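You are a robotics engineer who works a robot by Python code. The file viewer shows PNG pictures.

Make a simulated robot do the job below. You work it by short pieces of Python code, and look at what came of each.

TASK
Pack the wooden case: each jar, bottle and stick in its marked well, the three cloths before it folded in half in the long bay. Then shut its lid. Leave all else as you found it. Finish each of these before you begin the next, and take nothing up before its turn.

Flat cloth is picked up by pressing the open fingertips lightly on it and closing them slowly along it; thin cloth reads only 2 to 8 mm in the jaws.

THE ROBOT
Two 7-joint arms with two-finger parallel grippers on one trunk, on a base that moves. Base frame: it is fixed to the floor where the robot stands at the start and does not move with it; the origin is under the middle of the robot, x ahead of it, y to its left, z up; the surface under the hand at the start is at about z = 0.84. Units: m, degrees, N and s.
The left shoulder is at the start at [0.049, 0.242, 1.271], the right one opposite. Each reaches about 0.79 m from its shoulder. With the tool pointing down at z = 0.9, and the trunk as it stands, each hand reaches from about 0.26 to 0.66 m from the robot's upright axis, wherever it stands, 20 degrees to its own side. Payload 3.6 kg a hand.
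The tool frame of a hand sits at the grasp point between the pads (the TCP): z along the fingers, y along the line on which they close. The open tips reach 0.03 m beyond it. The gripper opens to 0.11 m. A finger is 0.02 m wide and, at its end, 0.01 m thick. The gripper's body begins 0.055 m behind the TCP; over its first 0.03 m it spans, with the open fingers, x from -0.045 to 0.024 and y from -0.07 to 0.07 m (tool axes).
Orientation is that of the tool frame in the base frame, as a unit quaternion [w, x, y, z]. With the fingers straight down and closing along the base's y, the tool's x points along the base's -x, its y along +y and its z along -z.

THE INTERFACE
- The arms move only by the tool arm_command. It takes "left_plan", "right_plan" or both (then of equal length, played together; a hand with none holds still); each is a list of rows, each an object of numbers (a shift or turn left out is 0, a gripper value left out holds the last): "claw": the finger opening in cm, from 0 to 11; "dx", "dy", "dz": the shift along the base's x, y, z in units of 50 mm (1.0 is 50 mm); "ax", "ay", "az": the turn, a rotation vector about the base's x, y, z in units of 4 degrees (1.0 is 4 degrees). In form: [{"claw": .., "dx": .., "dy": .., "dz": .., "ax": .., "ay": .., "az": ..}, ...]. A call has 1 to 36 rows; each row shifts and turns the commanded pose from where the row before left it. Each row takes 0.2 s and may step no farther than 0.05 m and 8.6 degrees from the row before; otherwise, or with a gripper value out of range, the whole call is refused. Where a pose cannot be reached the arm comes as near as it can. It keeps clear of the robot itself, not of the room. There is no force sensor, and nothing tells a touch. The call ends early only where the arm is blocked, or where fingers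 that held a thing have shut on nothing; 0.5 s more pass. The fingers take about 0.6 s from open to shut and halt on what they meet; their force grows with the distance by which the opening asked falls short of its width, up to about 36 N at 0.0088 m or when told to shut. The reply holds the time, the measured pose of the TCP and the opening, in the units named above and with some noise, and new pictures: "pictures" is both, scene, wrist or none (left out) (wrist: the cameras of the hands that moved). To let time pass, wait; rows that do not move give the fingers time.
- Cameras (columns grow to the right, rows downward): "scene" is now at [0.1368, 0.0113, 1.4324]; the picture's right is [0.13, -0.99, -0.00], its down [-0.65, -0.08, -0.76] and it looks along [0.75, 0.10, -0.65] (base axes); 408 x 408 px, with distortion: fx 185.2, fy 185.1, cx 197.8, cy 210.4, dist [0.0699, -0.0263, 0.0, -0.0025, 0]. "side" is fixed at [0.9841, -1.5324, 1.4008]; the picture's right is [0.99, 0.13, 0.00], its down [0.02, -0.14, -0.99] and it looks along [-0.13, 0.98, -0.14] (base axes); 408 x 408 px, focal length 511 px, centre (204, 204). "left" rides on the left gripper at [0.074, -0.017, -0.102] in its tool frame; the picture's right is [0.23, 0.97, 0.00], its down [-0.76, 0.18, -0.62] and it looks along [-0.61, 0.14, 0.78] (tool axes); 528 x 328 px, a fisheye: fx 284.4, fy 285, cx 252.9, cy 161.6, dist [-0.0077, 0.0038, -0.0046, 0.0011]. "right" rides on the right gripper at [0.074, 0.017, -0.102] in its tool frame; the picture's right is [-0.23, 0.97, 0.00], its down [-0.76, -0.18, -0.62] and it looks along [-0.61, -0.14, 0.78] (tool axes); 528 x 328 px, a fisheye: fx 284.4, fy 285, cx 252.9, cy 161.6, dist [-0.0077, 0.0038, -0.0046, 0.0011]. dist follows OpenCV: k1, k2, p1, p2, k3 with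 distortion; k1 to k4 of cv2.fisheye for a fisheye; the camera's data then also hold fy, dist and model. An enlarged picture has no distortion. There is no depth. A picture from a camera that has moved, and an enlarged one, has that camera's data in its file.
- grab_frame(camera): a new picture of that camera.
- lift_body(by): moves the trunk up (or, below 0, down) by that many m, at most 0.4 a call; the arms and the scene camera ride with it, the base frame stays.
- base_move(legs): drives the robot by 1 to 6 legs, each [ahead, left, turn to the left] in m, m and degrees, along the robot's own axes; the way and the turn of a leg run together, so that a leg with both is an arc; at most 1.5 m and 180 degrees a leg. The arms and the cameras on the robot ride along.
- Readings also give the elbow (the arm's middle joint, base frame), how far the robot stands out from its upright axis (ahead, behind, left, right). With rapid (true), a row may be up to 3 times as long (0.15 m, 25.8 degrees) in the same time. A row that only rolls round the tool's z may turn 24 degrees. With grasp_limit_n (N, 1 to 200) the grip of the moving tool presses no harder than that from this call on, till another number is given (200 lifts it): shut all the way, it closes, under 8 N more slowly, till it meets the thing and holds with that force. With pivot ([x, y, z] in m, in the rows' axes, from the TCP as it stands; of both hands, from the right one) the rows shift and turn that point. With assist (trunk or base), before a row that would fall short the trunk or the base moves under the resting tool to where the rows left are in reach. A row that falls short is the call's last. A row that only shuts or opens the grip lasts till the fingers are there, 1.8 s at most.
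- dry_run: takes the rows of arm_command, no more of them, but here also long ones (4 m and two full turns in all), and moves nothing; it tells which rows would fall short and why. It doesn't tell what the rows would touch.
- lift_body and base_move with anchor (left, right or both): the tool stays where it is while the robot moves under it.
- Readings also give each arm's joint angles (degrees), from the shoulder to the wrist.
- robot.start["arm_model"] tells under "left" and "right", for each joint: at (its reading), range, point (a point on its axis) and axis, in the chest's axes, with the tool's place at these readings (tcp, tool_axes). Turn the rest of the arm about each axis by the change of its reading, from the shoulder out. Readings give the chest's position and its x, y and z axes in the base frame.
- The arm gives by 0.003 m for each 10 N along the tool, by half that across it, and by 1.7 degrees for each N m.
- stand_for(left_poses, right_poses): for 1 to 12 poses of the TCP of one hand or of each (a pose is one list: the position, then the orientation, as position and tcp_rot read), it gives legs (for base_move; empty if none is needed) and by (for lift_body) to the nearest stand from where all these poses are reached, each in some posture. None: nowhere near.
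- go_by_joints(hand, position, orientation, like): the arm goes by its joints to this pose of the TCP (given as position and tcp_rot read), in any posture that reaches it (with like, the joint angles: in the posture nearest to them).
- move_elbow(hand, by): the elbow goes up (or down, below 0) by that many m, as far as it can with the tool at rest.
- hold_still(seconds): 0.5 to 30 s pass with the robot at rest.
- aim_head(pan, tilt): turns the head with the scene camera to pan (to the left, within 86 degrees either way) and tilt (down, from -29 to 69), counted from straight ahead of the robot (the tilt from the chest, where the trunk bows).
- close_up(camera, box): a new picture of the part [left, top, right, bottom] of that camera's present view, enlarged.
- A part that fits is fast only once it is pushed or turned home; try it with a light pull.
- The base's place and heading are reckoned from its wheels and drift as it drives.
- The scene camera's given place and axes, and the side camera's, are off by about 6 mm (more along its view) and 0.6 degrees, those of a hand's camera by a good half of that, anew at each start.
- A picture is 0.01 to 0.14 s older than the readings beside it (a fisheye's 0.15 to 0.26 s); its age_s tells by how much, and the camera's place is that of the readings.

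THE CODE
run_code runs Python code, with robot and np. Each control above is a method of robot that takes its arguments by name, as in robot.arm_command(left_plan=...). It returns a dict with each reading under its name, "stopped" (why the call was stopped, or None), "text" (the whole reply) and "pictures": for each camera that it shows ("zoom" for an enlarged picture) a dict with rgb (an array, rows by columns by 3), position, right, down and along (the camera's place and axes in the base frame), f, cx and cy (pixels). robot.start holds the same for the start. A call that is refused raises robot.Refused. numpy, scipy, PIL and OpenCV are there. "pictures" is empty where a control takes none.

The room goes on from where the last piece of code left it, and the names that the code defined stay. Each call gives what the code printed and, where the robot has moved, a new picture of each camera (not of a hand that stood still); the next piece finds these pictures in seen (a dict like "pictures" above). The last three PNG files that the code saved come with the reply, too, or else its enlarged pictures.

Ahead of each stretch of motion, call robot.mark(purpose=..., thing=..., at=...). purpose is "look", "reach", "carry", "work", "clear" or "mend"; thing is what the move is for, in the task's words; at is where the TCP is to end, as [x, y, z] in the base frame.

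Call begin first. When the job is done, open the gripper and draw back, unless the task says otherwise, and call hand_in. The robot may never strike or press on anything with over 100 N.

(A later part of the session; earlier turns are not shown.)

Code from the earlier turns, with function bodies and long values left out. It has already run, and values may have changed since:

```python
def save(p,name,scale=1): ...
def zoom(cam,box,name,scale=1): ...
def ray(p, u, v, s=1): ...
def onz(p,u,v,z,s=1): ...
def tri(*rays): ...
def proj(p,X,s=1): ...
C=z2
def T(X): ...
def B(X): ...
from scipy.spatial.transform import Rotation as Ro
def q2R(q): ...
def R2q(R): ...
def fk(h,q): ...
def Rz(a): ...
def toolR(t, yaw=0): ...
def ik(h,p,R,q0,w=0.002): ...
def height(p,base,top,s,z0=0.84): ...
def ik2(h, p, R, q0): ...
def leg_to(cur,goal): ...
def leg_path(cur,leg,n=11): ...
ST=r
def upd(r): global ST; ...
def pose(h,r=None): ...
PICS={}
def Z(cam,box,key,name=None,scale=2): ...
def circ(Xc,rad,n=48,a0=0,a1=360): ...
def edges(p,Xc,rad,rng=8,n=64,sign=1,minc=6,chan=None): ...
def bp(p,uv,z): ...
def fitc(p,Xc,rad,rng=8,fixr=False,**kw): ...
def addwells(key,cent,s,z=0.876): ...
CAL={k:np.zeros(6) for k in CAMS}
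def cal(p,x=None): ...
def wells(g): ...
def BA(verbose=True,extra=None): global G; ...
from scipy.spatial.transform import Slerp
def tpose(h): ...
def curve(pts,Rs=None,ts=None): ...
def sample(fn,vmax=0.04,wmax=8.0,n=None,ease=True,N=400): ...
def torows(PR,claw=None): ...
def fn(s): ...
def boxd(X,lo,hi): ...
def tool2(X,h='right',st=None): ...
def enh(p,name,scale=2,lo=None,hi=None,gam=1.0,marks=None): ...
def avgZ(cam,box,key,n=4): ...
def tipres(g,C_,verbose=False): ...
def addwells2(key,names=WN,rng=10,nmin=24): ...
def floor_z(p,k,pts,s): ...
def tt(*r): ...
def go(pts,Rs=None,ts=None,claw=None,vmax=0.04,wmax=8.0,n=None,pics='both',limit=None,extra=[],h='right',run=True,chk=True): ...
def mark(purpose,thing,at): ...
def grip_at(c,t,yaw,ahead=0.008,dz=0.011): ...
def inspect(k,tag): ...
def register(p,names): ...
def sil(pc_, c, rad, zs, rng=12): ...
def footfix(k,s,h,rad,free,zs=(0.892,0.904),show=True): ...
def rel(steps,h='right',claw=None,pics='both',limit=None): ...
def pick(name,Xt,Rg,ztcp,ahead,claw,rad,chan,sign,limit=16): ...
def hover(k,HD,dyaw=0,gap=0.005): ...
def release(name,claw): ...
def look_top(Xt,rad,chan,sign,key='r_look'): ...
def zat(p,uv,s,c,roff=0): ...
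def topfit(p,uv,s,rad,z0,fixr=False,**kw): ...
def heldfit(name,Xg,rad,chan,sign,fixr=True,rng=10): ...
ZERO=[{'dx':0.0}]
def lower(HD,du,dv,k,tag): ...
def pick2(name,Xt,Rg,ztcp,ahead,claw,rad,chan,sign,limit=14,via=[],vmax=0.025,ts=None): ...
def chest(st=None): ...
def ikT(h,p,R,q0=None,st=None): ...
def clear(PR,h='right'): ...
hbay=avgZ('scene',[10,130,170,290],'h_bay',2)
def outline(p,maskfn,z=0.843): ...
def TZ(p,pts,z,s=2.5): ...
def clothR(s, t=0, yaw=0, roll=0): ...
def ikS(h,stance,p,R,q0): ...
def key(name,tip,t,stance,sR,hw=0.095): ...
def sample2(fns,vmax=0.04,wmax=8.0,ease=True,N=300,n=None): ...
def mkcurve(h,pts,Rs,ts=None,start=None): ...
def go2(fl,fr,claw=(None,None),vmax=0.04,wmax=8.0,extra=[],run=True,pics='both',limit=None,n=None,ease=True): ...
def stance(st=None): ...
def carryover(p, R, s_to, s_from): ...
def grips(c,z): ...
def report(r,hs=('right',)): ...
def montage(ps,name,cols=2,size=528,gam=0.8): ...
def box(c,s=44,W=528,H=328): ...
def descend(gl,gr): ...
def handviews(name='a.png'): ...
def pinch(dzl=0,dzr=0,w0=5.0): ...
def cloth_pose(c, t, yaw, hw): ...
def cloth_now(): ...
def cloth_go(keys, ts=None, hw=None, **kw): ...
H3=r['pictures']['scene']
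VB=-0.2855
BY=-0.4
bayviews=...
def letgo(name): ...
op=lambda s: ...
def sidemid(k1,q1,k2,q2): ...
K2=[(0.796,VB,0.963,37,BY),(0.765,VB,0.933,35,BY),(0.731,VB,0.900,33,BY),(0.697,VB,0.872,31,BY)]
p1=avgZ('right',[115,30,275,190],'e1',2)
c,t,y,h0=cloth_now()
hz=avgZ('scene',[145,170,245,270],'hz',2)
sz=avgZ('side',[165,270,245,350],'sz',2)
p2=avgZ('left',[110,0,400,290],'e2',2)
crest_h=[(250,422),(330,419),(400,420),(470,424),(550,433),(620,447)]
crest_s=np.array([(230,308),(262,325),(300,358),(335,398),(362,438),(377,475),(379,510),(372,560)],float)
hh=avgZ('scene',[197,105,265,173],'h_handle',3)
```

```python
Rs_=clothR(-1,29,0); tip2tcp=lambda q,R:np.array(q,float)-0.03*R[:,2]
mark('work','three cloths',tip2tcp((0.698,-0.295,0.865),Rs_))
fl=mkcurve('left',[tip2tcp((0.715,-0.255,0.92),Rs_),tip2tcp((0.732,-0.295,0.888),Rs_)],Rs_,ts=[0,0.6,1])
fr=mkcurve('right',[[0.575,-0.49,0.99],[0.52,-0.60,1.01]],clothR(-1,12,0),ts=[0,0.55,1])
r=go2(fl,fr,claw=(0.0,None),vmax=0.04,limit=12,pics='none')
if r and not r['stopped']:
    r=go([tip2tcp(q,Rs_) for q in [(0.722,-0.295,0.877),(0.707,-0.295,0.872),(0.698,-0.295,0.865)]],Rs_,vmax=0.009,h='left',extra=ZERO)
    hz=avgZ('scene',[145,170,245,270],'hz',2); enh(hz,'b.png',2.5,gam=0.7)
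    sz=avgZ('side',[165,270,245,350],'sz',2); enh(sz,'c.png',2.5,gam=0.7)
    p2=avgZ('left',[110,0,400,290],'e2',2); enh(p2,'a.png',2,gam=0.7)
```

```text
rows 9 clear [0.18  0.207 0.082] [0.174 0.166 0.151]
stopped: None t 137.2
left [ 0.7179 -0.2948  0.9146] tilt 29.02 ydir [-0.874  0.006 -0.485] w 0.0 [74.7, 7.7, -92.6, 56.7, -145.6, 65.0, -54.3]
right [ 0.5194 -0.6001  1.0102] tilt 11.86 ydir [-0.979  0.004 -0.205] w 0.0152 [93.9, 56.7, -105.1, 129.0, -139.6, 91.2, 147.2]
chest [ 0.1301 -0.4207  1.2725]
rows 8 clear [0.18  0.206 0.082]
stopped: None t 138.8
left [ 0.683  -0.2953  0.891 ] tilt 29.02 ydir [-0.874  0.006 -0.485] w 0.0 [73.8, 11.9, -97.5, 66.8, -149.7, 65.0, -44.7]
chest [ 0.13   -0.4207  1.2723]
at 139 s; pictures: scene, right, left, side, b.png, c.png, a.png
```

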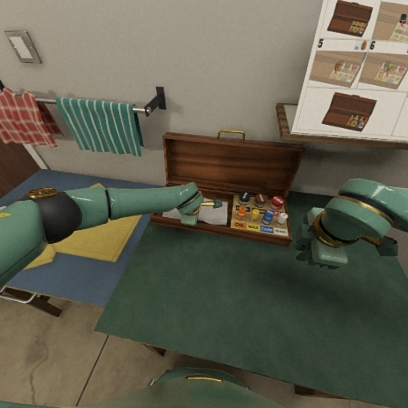

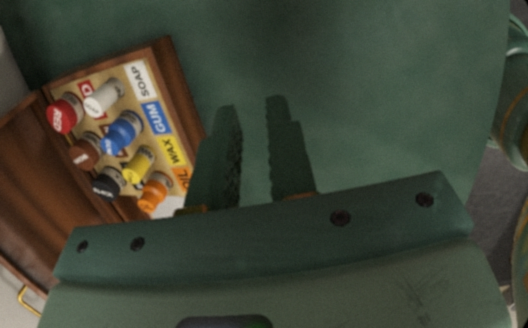

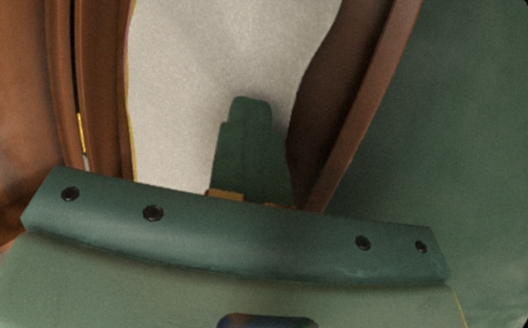

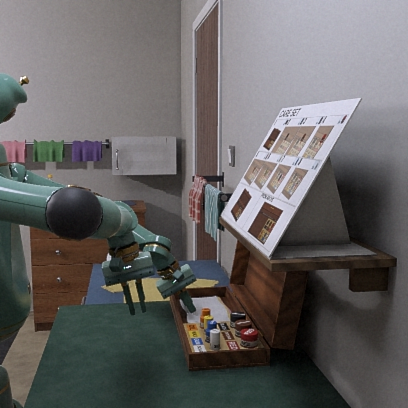

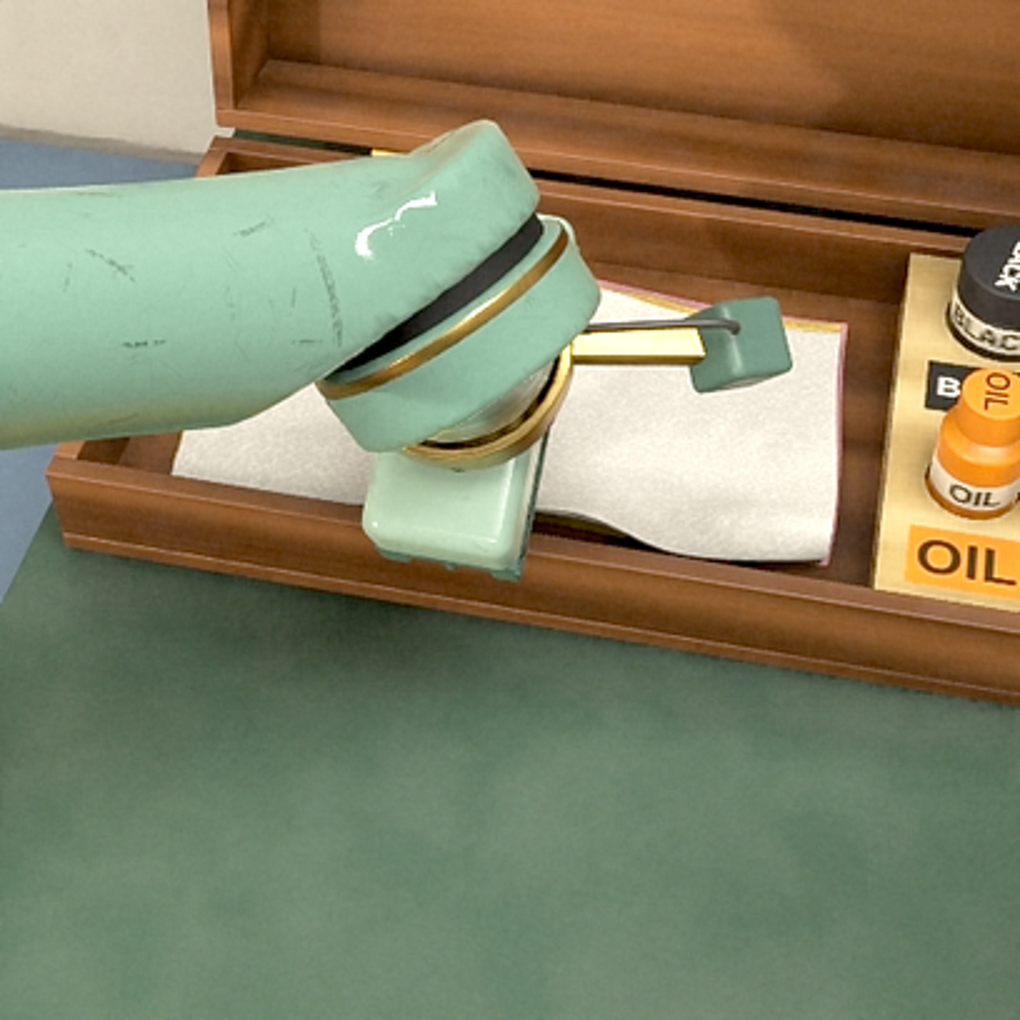

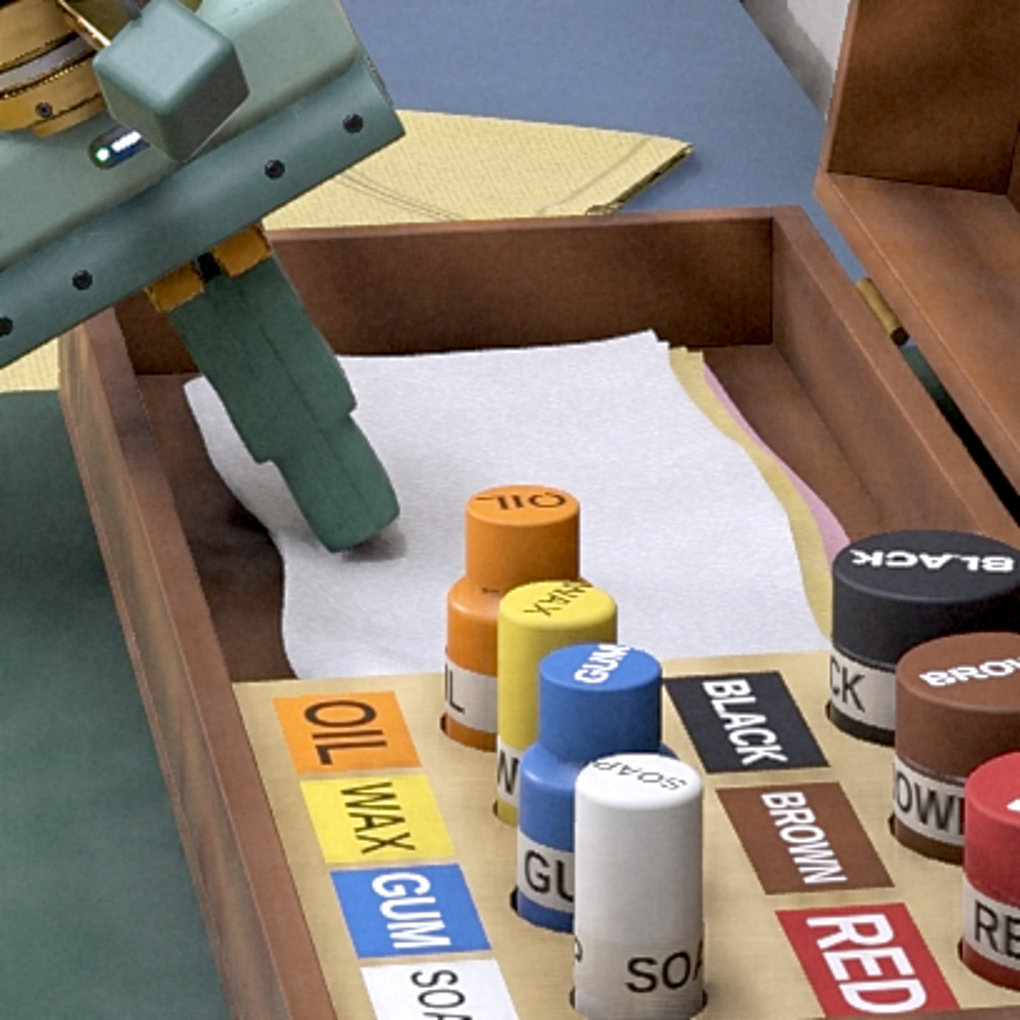

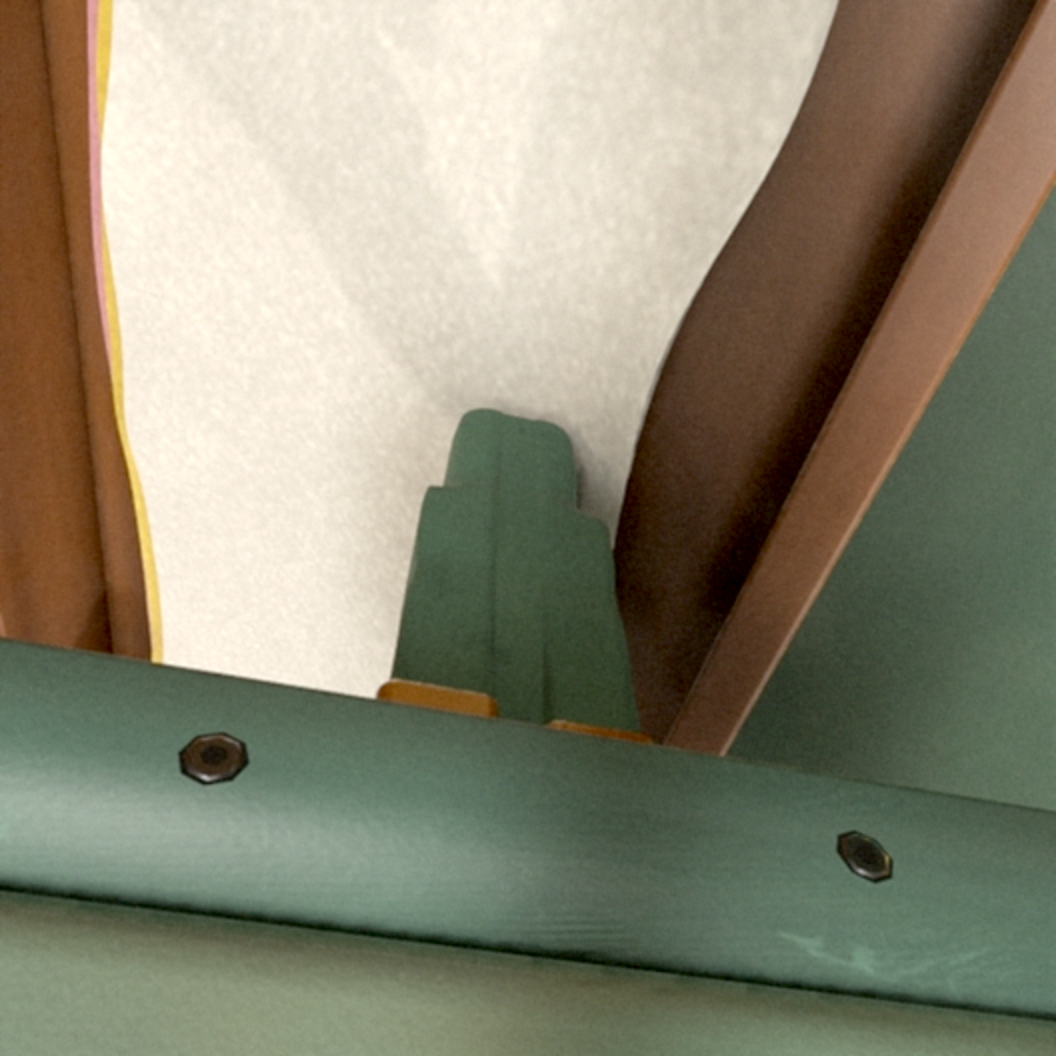

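```python
hb_=cal(hh)
for nm,a_,b_,c_ in [('footL',(320,503),(533,171),(323,174)),('footR',(691,540),(705,146),(428,166))]:
    print(nm,tt(ray(hb_,*a_,2.5),ray(cal(hbay),*b_,2.5),ray(cal(C),*c_,2)))
# bar: intersect the planes of each view
def barplane(p,q1,q2,s):
    o,d1=ray(cal(p),*q1,s); _,d2=ray(cal(p),*q2,s); n=np.cross(d1,d2); n/=np.linalg.norm(n); return T(n),T(o)
n1,o1=barplane(hh,(400,381),(650,404),2.5)
for uu in (0.900,0.905,0.91,0.915):
    print(uu,[round(o1[2]-(n1[0]*(uu-o1[0])+n1[1]*(vv-o1[1]))/n1[2],4) for vv in (-0.36,-0.41)])
for q in [(320,503),(691,540)]:
    o,d=ray(hb_,*q,2.5); o=T(o); d=T(d); print('foot at u=.9005',o+d*(0.9005-o[0])/d[0])
for q in [(520,373),(520,411)]:
    o,d=ray(hb_,*q,2.5); o=T(o); d=T(d); print('bar edge',o+d*(0.906-o[0])/d[0])
for q in [(500,557),(500,594),(500,489)]:
    o,d=ray(hb_,*q,2.5); o=T(o); d=T(d); print('lid edge',o+d*(0.872-o[0])/d[0],o+d*(0.929-o[0])/d[0])
HNG=np.array([0.8395,0,0.8845])
def lidR(t,yaw_y):
    return clothR(-1,t,0)@Ro.from_euler('y',yaw_y,degrees=True).as_matrix()
print(lidR(60,15)[:,2],lidR(60,-15)[:,2])
bar0=np.array([0.906,-0.372,1.105])
def bar(ang):
    return HNG*[1,0,1]+Ro.from_euler('y',-ang,degrees=True).as_matrix()@(bar0-HNG)
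for stn in [(0.102,-0.425,7.7),(0.102,-0.425,-6),(0.102,-0.425,-12)]:
    print(stn); q0=ST['left_joint angles']
    for ang,t in [(0,62),(25,58),(50,54),(75,50),(99,46)]:
        R=lidR(t,15); p=bar(ang)-0.016*R[:,2]
        q,e1,e2,mg,el,L=ikS('left',stn,p,R,[90,25,-95,60,-130,55,-55])
        print('  ',ang,bar(ang),np.round(q),round(e1,3),round(e2,1),round(mg),np.round(el,2),round(L,3))
```

```text
footL (array([ 0.8983, -0.3403,  1.0773]), array([0.0023, 0.0009, 0.0023]))
footR (array([ 0.8995, -0.4295,  1.0764]), array([0.0024, 0.0007, 0.0026]))
0.9 [np.float64(1.1057), np.float64(1.1055)]
0.905 [np.float64(1.1034), np.float64(1.1032)]
0.91 [np.float64(1.1012), np.float64(1.1009)]
0.915 [np.float64(1.0989), np.float64(1.0987)]
foot at u=.9005 [ 0.9005 -0.3392  1.0738]
foot at u=.9005 [ 0.9005 -0.429   1.0732]
bar edge [ 0.906  -0.3831  1.1074]
bar edge [ 0.906  -0.3843  1.0983]
lid edge [ 0.872  -0.3848  1.079 ] [ 0.929  -0.3838  1.0496]
lid edge [ 0.872  -0.3859  1.0698] [ 0.929  -0.3851  1.0396]
lid edge [ 0.872  -0.3827  1.0954] [ 0.929  -0.3816  1.0676]
[ 0.8365 -0.2588 -0.483 ] [ 0.8365  0.2588 -0.483 ]
(0.102, -0.425, 7.7)
   0 [ 0.906 -0.372  1.105] [  86.  -15.  -95.   11. -106.   15.  -72.] 0.023 5.8 8 [ 0.42 -0.25  1.23] 0.603
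   25 [ 0.8066 -0.372   1.1124] [  89.    8.  -90.   64. -150.   46.  -40.] 0.0 0.0 14 [ 0.43 -0.12  1.24] 0.541
   50 [ 0.7133 -0.372   1.0772] [  87.   18.  -94.   91. -164.   61.  -28.] 0.0 0.0 0 [ 0.41 -0.07  1.23] 0.462
   75 [ 0.6437 -0.372   1.0058] [ 107.   10. -130.  101. -164.   51.   16.] 0.001 3.0 0 [ 0.42 -0.11  1.32] 0.425
   99 [ 0.6113 -0.372   0.9157] [  99.    5. -135.   97. -164.   49.   20.] 0.002 7.0 0 [ 0.43 -0.13  1.27] 0.443
(0.102, -0.425, -6)
   0 [ 0.906 -0.372  1.105] [  87.   16.  -89.   47. -144.   34.  -44.] 0.0 0.0 20 [ 0.49 -0.17  1.23] 0.573
   25 [ 0.8066 -0.372   1.1124] [  87.   31.  -89.   85. -162.   57.  -32.] 0.0 0.0 2 [ 0.47 -0.08  1.24] 0.482
   50 [ 0.7133 -0.372   1.0772] [ 115.   28. -131.  106. -164.   53.   12.] 0.0 1.1 0 [ 0.46 -0.09  1.35] 0.407
   75 [ 0.6437 -0.372   1.0058] [ 115.   22. -139.  114. -164.   56.   22.] 0.002 7.2 0 [ 0.47 -0.12  1.35] 0.377
   99 [ 0.6113 -0.372   0.9157] [ 108.   11. -147.  108. -164.   54.   34.] 0.004 11.6 0 [ 0.49 -0.18  1.32] 0.399
(0.102, -0.425, -12)
   0 [ 0.906 -0.372  1.105] [  85.   28.  -87.   60. -154.   40.  -38.] 0.0 0.0 10 [ 0.5  -0.14  1.23] 0.548
   25 [ 0.8066 -0.372   1.1124] [  89.   41.  -92.   93. -164.   59.  -27.] 0.0 0.0 0 [ 0.49 -0.07  1.25] 0.457
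   50 [ 0.7133 -0.372   1.0772] [ 119.   35. -135.  112. -164.   56.   12.] 0.001 2.7 0 [ 0.48 -0.09  1.36] 0.384
   75 [ 0.6437 -0.372   1.0058] [ 118.   27. -143.  119. -164.   59.   23.] 0.003 9.0 0 [ 0.49 -0.13  1.36] 0.356
   99 [ 0.6113 -0.372   0.9157] [ 108.   20. -147.  113. -164.   58.   31.] 0.005 13.7 0 [ 0.51 -0.17  1.32] 0.38
at 139 s; pictures: none, as the robot has not moved
```

```python
bar0=np.array([0.906,-0.375,1.103])
for stn,yy,sch in [((0.102,-0.425,-4),18,[(0,56),(12,48),(25,40),(50,30),(75,24),(99,22)]),((0.102,-0.425,-4),25,[(0,56),(12,50),(25,44),(50,36),(75,30),(99,28)]),((0.102,-0.425,-7),22,[(0,54),(12,47),(25,41),(50,32),(75,27),(99,25)])]:
    print(stn,yy)
    for ang,t in sch:
        R=lidR(t,yy); p=bar(ang)-0.016*R[:,2]
        q,e1,e2,mg,el,L=ikS('left',stn,p,R,[95,25,-100,60,-130,55,-55])
        print('  ',ang,t,'alpha',round(t+9.7-ang),np.round(q),round(e1,3),round(e2,1),round(mg),np.round(el,2),round(L,3),clear([(p,R)],'left')[:2])
```

```text
(0.102, -0.425, -4) 18
   0 56 alpha 66 [  88.    8.  -88.   33. -117.   33.  -70.] 0.0 0.0 31 [ 0.48 -0.2   1.24] 0.592 [0.076 0.152]
   12 48 alpha 46 [  93.   17.  -92.   55. -123.   46.  -58.] 0.0 0.0 40 [ 0.48 -0.14  1.26] 0.56 [0.076 0.152]
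   25 40 alpha 25 [  96.   23.  -94.   69. -123.   56.  -54.] 0.0 0.0 41 [ 0.47 -0.11  1.27] 0.528 [0.076 0.158]
   50 30 alpha -10 [  96.   31.  -97.   90. -126.   64.  -42.] 0.0 0.0 38 [ 0.46 -0.07  1.28] 0.466 [0.101 0.181]
   75 24 alpha -41 [  90.   35. -100.  101. -133.   64.  -32.] 0.0 0.0 31 [ 0.45 -0.05  1.24] 0.426 [0.14 0.21]
   99 22 alpha -67 [  78.   34. -101.  101. -143.   60.  -26.] 0.0 0.0 21 [ 0.44 -0.06  1.19] 0.429 [0.188 0.236]
(0.102, -0.425, -4) 25
   0 56 alpha 66 [  85.    8.  -77.   29. -105.   33.  -93.] 0.0 0.0 27 [ 0.48 -0.19  1.23] 0.595 [0.095 0.175]
   12 50 alpha 48 [  90.   20.  -88.   55. -116.   40.  -67.] 0.0 0.0 43 [ 0.47 -0.13  1.25] 0.559 [0.095 0.176]
   25 44 alpha 29 [  92.   27.  -91.   72. -121.   47.  -55.] 0.0 0.0 43 [ 0.47 -0.09  1.26] 0.52 [0.096 0.181]
   50 36 alpha -4 [  92.   36.  -94.   94. -130.   54.  -40.] 0.0 0.0 34 [ 0.45 -0.05  1.26] 0.451 [0.125 0.208]
   75 30 alpha -35 [  84.   40.  -96.  105. -139.   56.  -30.] 0.0 0.0 25 [ 0.43 -0.03  1.22] 0.411 [0.164 0.237]
   99 28 alpha -61 [  71.   39.  -95.  104. -151.   52.  -25.] 0.0 0.0 13 [ 0.42 -0.03  1.16] 0.417 [0.21  0.266]
(0.102, -0.425, -7) 22
   0 54 alpha 64 [  88.   16.  -86.   40. -113.   35.  -74.] 0.0 0.0 38 [ 0.49 -0.17  1.24] 0.584 [0.087 0.165]
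   12 47 alpha 45 [  92.   24.  -90.   59. -120.   45.  -61.] 0.0 0.0 44 [ 0.49 -0.13  1.26] 0.55 [0.087 0.165]
   25 41 alpha 26 [  95.   31.  -93.   74. -123.   52.  -53.] 0.0 0.0 41 [ 0.48 -0.09  1.27] 0.513 [0.087 0.171]
   50 32 alpha -8 [  94.   38.  -96.   95. -128.   60.  -40.] 0.0 0.0 36 [ 0.46 -0.05  1.27] 0.448 [0.113 0.195]
   75 27 alpha -38 [  87.   42.  -98.  107. -138.   60.  -29.] 0.0 0.0 26 [ 0.45 -0.04  1.23] 0.405 [0.153 0.225]
   99 25 alpha -64 [  74.   41.  -98.  105. -149.   56.  -23.] 0.0 0.0 15 [ 0.44 -0.04  1.18] 0.411 [0.2   0.252]
at 139 s; pictures: none, as the robot has not moved
```

```python
print('rail end',tt(ray(cal(H3),369,277,2.5),ray(cal(C),65,92,2)))
SL=stance().copy(); SL[2]=-7.0
RL0=lidR(54,18); gpL=bar0-0.015*RL0[:,2]
pre_p,pre_R=carryover(gpL+[-0.10,0.025,0.035],RL0,SL,stance()); print(pre_p)
p0,R0=tpose('left'); sl=Slerp([0,1],Ro.from_matrix([R0,pre_R]))
mark('clear','three cloths',p0+[0,0,0.04])
mark('reach','lid of the wooden case',gpL)
r=go([p0+[-0.003,0,0.035],(p0+pre_p)/2+[-0.015,0,0.02],pre_p],[R0,sl(0.5).as_matrix(),pre_R],ts=[0,0.16,0.58,1],claw=lambda s:2.2 if s>0.3 else None,h='left',vmax=0.04,extra=ZERO)
hz=avgZ('scene',[145,165,295,255],'hz',2); enh(hz,'b.png',2.5,gam=0.7)
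sz=avgZ('side',[165,270,275,380],'sz',2); enh(sz,'c.png',2.5,gam=0.7)
```

```text
rail end (array([ 0.8147, -0.1232,  1.1839]), array([0.0008, 0.0008]))
[ 0.7516 -0.1723  1.1464]
rows 11 clear [0.178 0.223 0.111]
stopped: None t 141.8
left [ 0.752  -0.1725  1.1464] tilt 55.75 ydir [-0.573 -0.155 -0.805] w 0.0221 [88.7, 35.9, -84.0, 85.5, -148.3, 56.3, -43.5]
chest [ 0.1301 -0.4207  1.2723]
at 142 s; pictures: scene, left, side, b.png, c.png
```

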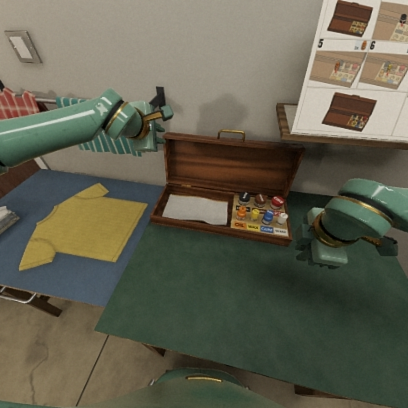

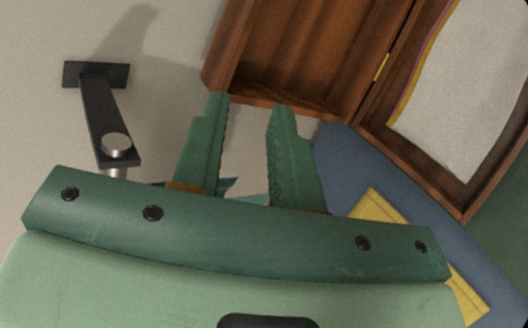

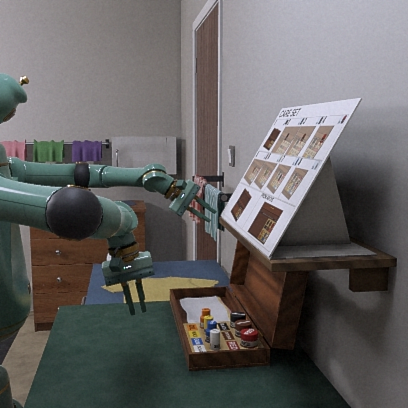

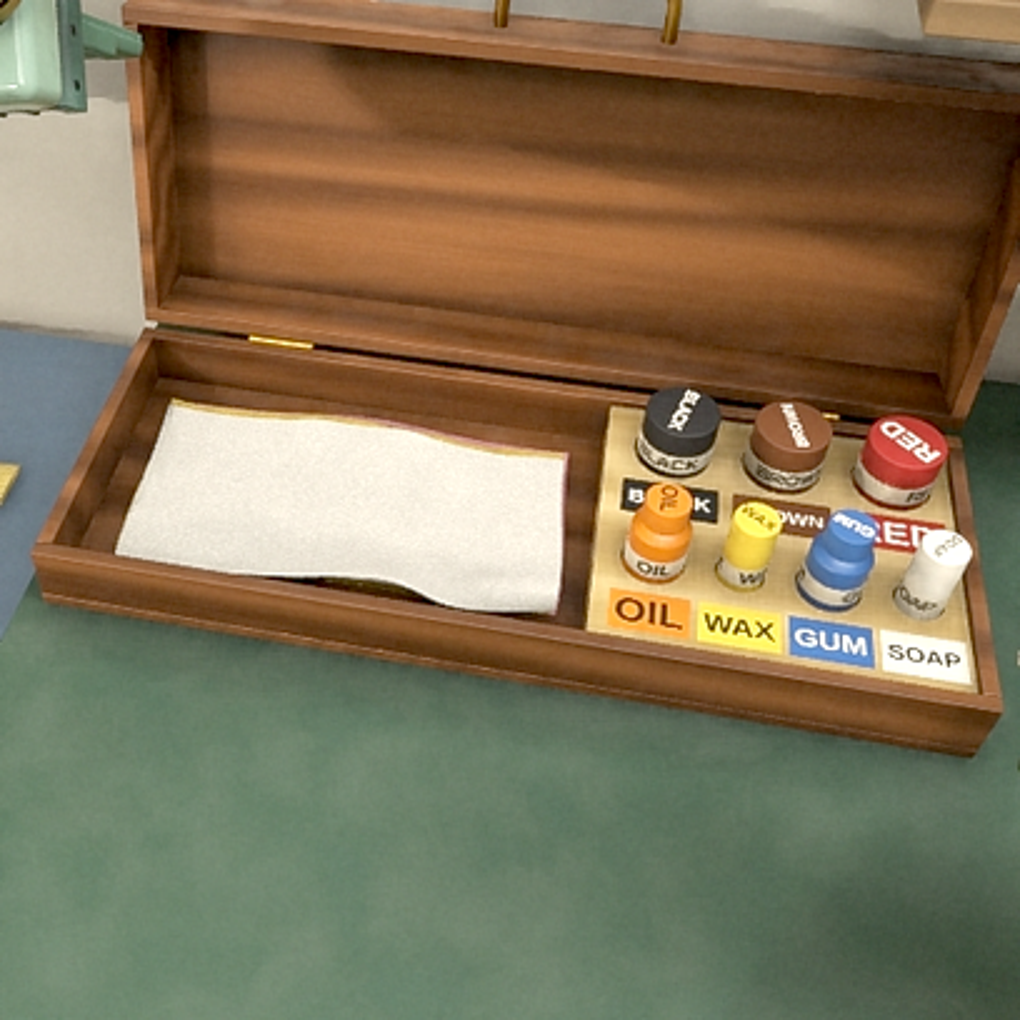

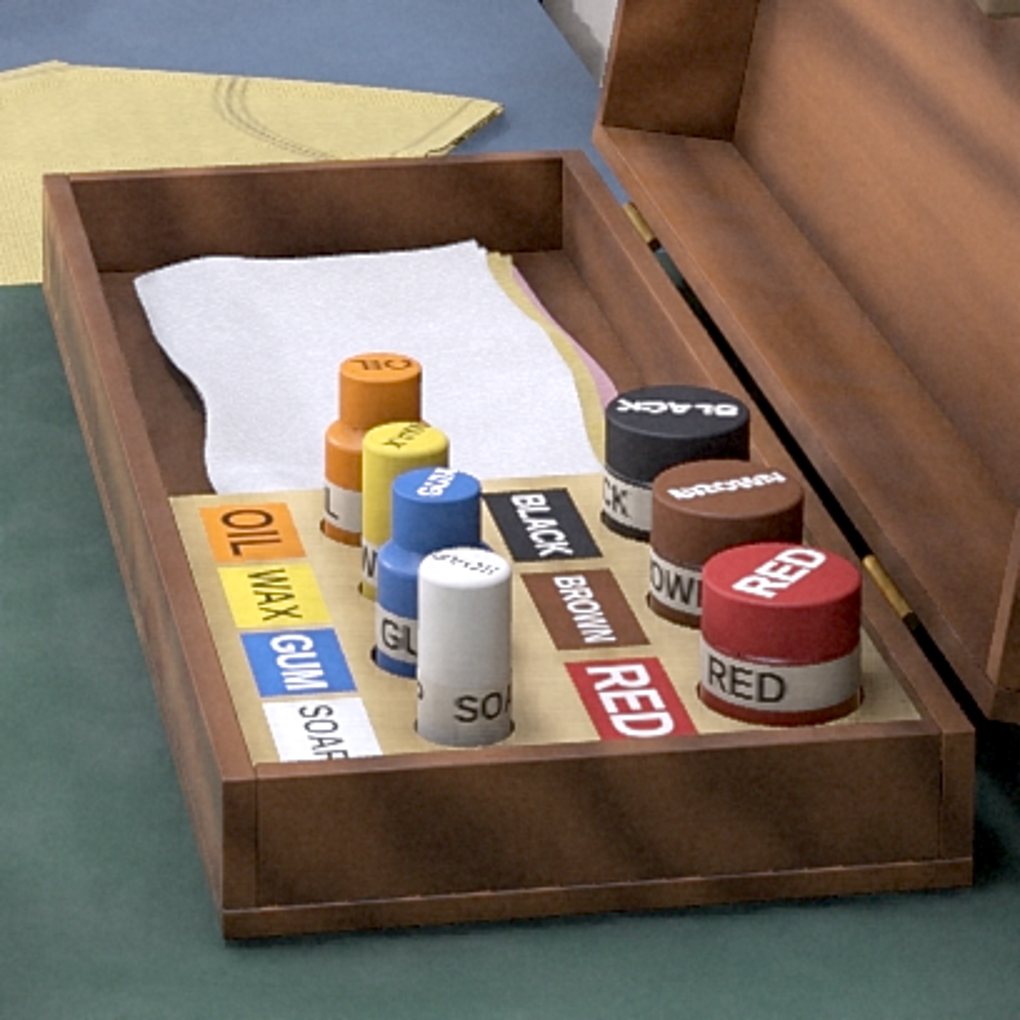

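```python
import inspect
print(SL, stance(), tpose('left'), tpose('right'))
print(ST['text'] if 'text' in ST else ST.keys())
print(RL0, gpL, bar0)
```

```text
[ 0.1021 -0.425  -7.    ] [ 0.1021 -0.425   7.7   ] (array([ 0.752 , -0.1725,  1.1464]), array([[ 0.0005, -0.573 ,  0.8195],
       [-0.9821, -0.1545, -0.1075],
       [ 0.1883, -0.8048, -0.5628]])) (array([ 0.5196, -0.5999,  1.0101]), array([[-0.0026, -0.9785,  0.2064],
       [-1.    ,  0.003 ,  0.0016],
       [-0.0021, -0.2064, -0.9785]]))
time: 141.8
left_position: [0.7696, 0.0549, 1.1464]
left_tcp_rot: [-0.32, 0.736, -0.49, 0.341]
left_width: 0.0221
left_joint angles: [88.7, 35.9, -84.0, 85.5, -148.3, 56.3, -43.5]
left_elbow: [0.3399, 0.1209, 1.2459]
right_position: [0.6723, -0.4218, 1.0101]
right_tcp_rot: [-0.084, 0.799, -0.593, 0.061]
right_width: 0.0152
right_joint angles: [93.9, 56.6, -105.1, 128.9, -139.6, 91.3, 147.2]
right_elbow: [0.6471, -0.716, 1.261]
left joints allow a turn about the tool's z of: [190.0, -240.0]
trunk travel left (down, up): [-0.386, 0.377]
robot x, y, heading: [0.2219, -0.3766, 24.7]
stands out: [0.72, 0.31, 0.47, 0.56]
chest position: [0.2474, -0.3643, 1.2723]
chest axes: [[0.9041, 0.4194, -0.0821], [-0.4208, 0.9072, 0.0], [0.0745, 0.0345, 0.9966]]
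head pan, tilt: [3.9, 46.9]
[[-0.25   -0.5878  0.7694]
 [-0.9511 -0.     -0.309 ]
 [ 0.1816 -0.809  -0.559 ]] [ 0.8945 -0.3704  1.1114] [ 0.906 -0.375  1.103]
at 142 s; pictures: none, as the robot has not moved
```

```python
from PIL import Image
for c in ['scene','side','left']:
    p=robot.grab_frame(camera=c)['pictures'][c]
    Image.fromarray(p['rgb']).resize((p['rgb'].shape[1]*2,p['rgb'].shape[0]*2),Image.LANCZOS).save(c+'.png')
```

```text
at 142 s; pictures: scene.png, side.png, left.png
```

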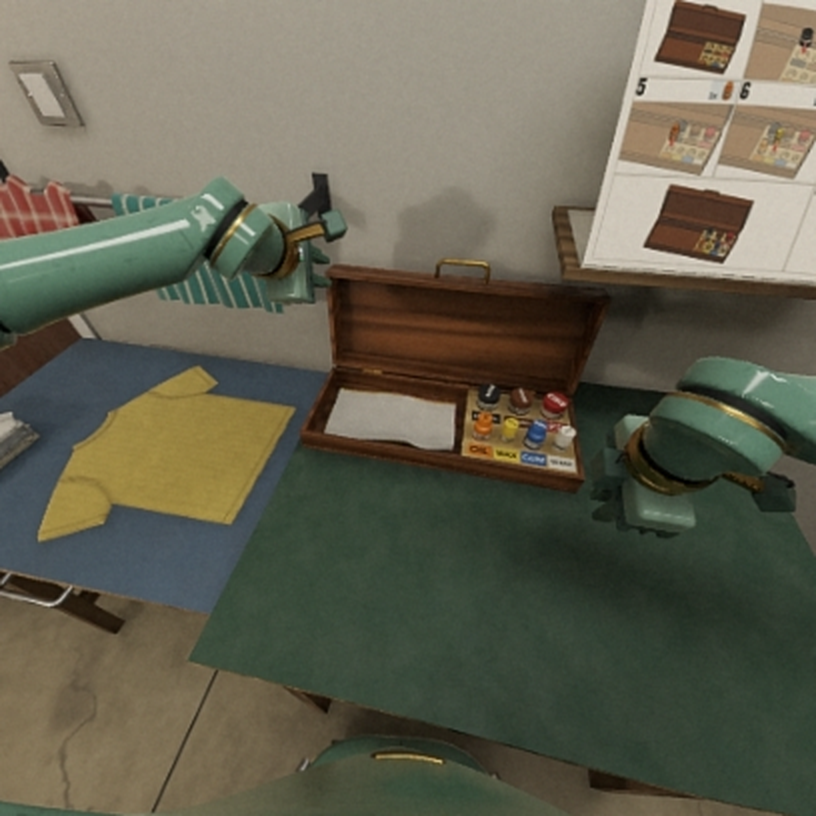

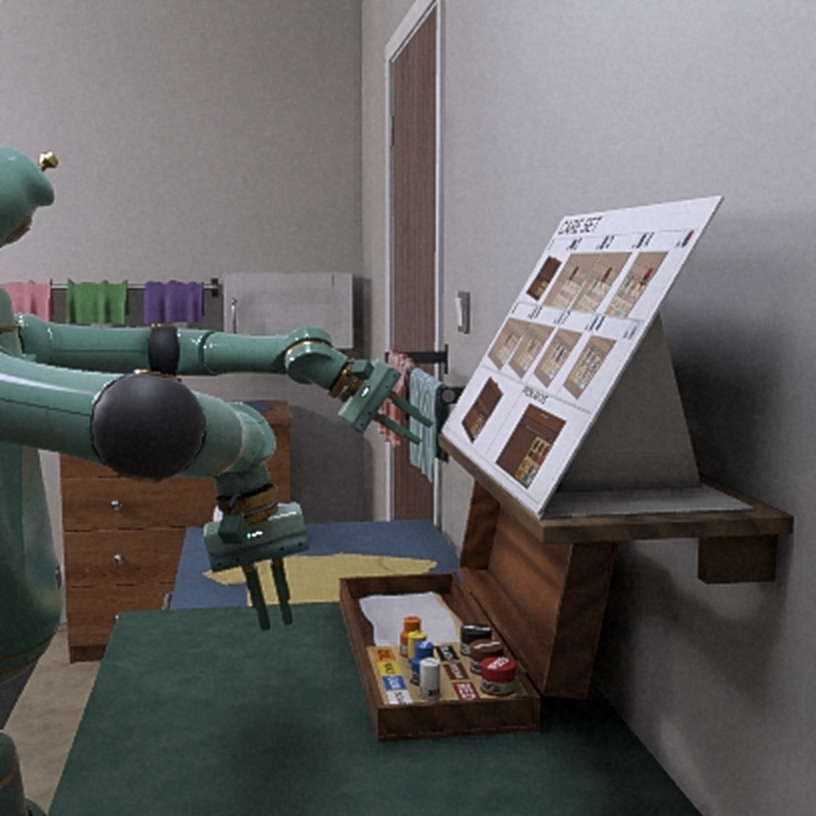

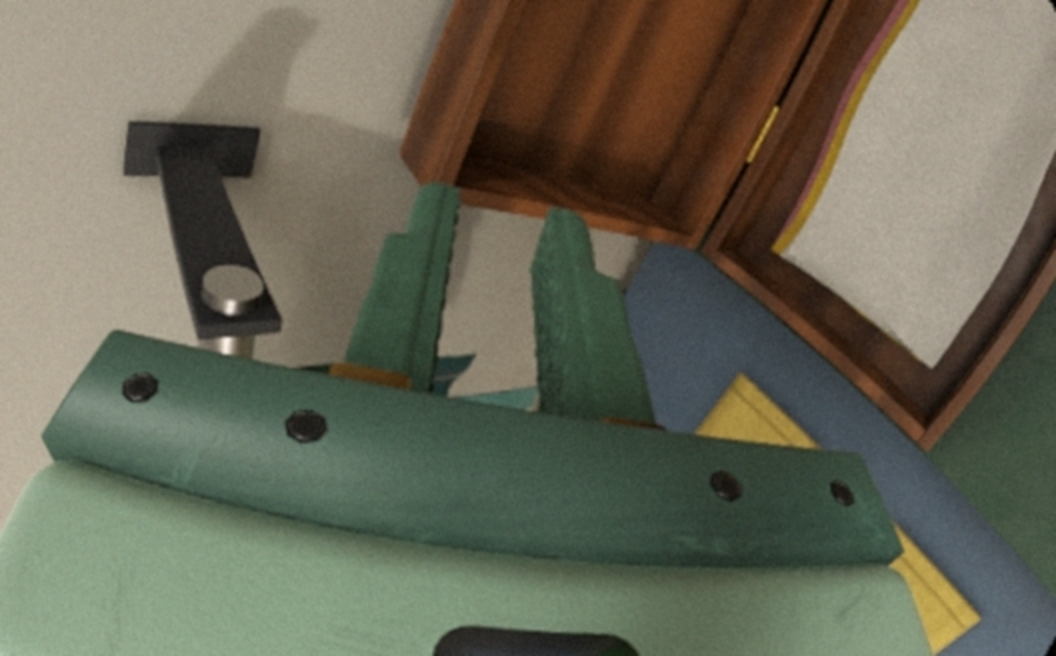

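```python
mark('reach','lid of the wooden case',gpL)
g=B([SL[0],SL[1],0]); leg=leg_to(ST['robot x, y, heading'],[g[0],g[1],SL[2]+17]); print(leg)
leg=[0.0,0.0,leg[2]] if np.hypot(leg[0],leg[1])<0.002 else leg
r=robot.base_move(legs=[leg]); report(r,('left','right')); print(stance())
```

```text
[-2.6565523978287004e-17, 8.299678010908022e-18, -14.7]
stopped: None t 143.2
left [ 0.795  -0.3469  1.1462] tilt 55.77 ydir [-0.593 -0.001 -0.805] w 0.0221 [88.7, 35.9, -84.0, 85.5, -148.3, 56.3, -43.5]
right [ 0.461  -0.7008  1.0101] tilt 11.86 ydir [-0.945  0.254 -0.206] w 0.0152 [93.9, 56.6, -105.1, 129.0, -139.6, 91.3, 147.2]
chest [ 0.1302 -0.4282  1.2722]
[ 0.1014 -0.4238 -7.    ]
at 143 s; pictures: scene, right, left, side
```

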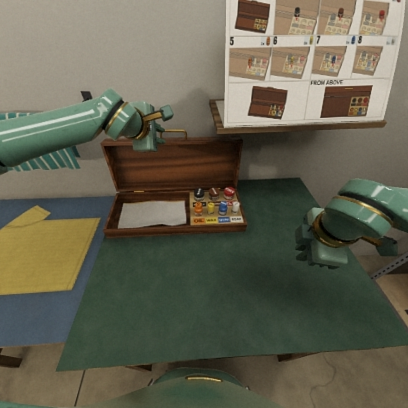

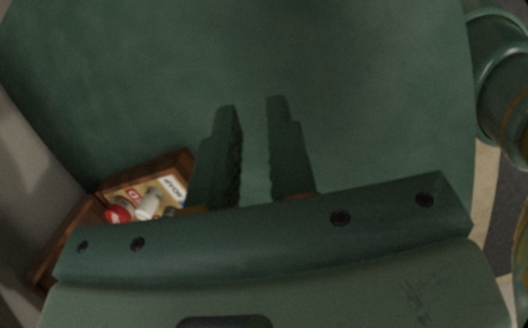

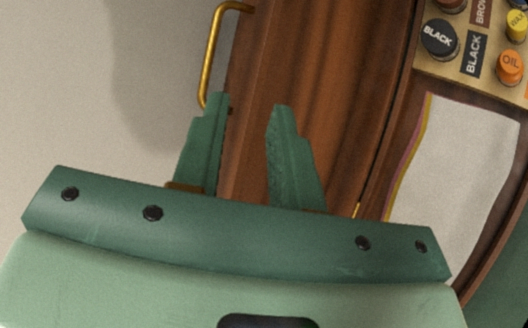

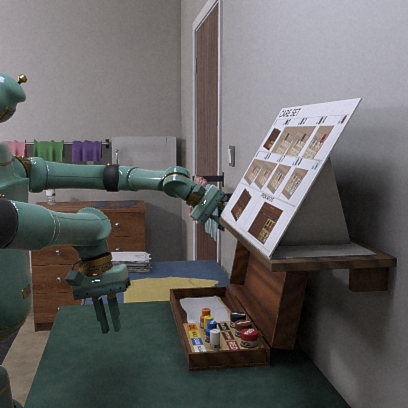

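```python
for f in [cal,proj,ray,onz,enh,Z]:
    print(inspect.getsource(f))
from PIL import ImageDraw
def ov(p,pts,name,s=2,col=(255,0,255)):
    im=Image.fromarray(np.clip(p['rgb'],0,255).astype(np.uint8)); im=im.resize((int(im.width*s),int(im.height*s)),Image.LANCZOS)
    d=ImageDraw.Draw(im)
    for X in pts:
        q=np.array(proj(cal(p),B(X)))
        x,y=(q[0]+0.5)*s-0.5,(q[1]+0.5)*s-0.5
        d.ellipse([x-2,y-2,x+2,y+2],fill=col)
    im.save(name)
pts=[[0.906,v,1.103] for v in (-0.34,-0.36,-0.375,-0.39,-0.41,-0.43)]+[[0.872,v,1.079] for v in (-0.3,-0.34,-0.375,-0.43)]
a=avgZ('left',[170,0,330,160],'lh1'); b=avgZ('scene',[140,105,210,175],'sh1')
ov(a,pts,'a.png'); ov(b,pts,'b.png')
print(a['rgb'].shape,b['rgb'].shape)
```

```text
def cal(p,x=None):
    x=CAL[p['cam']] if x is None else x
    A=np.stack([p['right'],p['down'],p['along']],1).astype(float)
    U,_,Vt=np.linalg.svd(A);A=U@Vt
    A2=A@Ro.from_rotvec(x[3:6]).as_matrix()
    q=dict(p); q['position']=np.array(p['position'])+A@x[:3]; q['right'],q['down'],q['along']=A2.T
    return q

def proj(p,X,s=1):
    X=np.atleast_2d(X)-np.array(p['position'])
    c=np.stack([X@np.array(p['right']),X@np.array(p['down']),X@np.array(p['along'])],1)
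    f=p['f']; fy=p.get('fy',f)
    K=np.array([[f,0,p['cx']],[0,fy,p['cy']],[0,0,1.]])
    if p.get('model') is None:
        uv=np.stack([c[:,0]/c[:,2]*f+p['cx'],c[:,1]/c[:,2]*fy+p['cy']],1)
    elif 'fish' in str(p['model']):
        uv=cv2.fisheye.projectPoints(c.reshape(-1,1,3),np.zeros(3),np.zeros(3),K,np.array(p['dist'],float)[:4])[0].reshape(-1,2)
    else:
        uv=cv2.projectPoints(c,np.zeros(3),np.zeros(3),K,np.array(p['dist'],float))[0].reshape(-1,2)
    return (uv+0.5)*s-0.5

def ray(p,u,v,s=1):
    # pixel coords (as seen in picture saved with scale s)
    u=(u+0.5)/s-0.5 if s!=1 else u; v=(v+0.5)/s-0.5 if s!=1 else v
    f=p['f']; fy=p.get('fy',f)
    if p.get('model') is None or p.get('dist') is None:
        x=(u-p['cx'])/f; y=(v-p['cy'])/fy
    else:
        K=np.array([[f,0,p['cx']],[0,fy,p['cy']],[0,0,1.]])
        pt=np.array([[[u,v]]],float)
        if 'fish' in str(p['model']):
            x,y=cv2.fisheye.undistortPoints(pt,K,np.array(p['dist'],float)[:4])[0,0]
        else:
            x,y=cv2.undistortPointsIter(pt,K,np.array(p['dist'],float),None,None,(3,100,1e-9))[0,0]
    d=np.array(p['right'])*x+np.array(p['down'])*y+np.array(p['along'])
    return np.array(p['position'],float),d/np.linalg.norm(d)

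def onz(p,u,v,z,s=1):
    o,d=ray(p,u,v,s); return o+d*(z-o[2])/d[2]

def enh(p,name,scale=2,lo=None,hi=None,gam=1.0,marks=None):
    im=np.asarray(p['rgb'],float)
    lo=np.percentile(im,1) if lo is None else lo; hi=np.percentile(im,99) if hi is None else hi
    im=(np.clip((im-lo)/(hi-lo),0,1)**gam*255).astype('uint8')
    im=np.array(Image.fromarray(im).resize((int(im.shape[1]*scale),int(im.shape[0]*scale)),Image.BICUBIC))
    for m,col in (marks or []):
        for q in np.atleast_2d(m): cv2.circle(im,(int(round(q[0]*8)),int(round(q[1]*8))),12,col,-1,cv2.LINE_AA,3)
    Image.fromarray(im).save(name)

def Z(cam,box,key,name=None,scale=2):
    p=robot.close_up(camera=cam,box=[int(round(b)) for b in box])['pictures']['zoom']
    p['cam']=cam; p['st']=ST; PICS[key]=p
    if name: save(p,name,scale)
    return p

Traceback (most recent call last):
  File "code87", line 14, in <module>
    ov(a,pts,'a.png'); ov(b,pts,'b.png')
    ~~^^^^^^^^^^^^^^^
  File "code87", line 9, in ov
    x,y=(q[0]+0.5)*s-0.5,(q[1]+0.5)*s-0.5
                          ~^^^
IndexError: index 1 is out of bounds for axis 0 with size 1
at 143 s; pictures: 503_zoom.png, 504_zoom.png, 505_zoom.png
```

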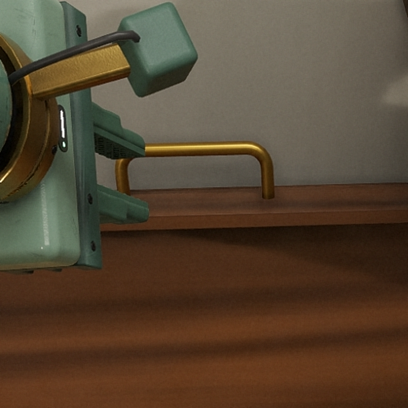

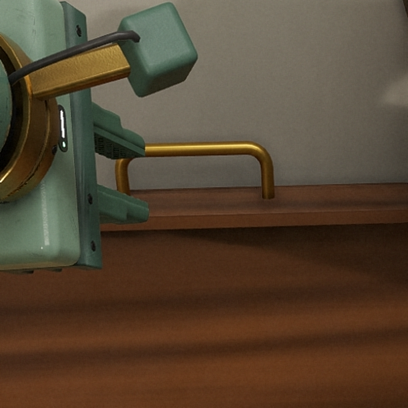

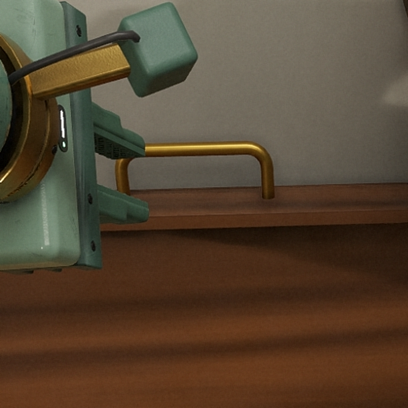

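```python
def ov(p,pts,name,s=2.5,gam=0.8):
    enh(p,name,s,gam=gam,marks=[(proj(cal(p),np.array([B(X) for X in pts]),s),(255,0,255))])
ov(a,pts,'a.png'); ov(b,pts,'b.png')
print(CAL)
```

```text
{'right': array([-0.    ,  0.0005,  0.0008, -0.0038, -0.0037, -0.0076]), 'left': array([0.0003, 0.0013, 0.0041, 0.0019, 0.0061, 0.0023]), 'scene': array([-0.0035,  0.0044,  0.0228, -0.0106,  0.0036,  0.0068]), 'side': array([-0.006 ,  0.0023,  0.0064, -0.0027,  0.0043, -0.0019])}
at 143 s; pictures: a.png, b.png
```

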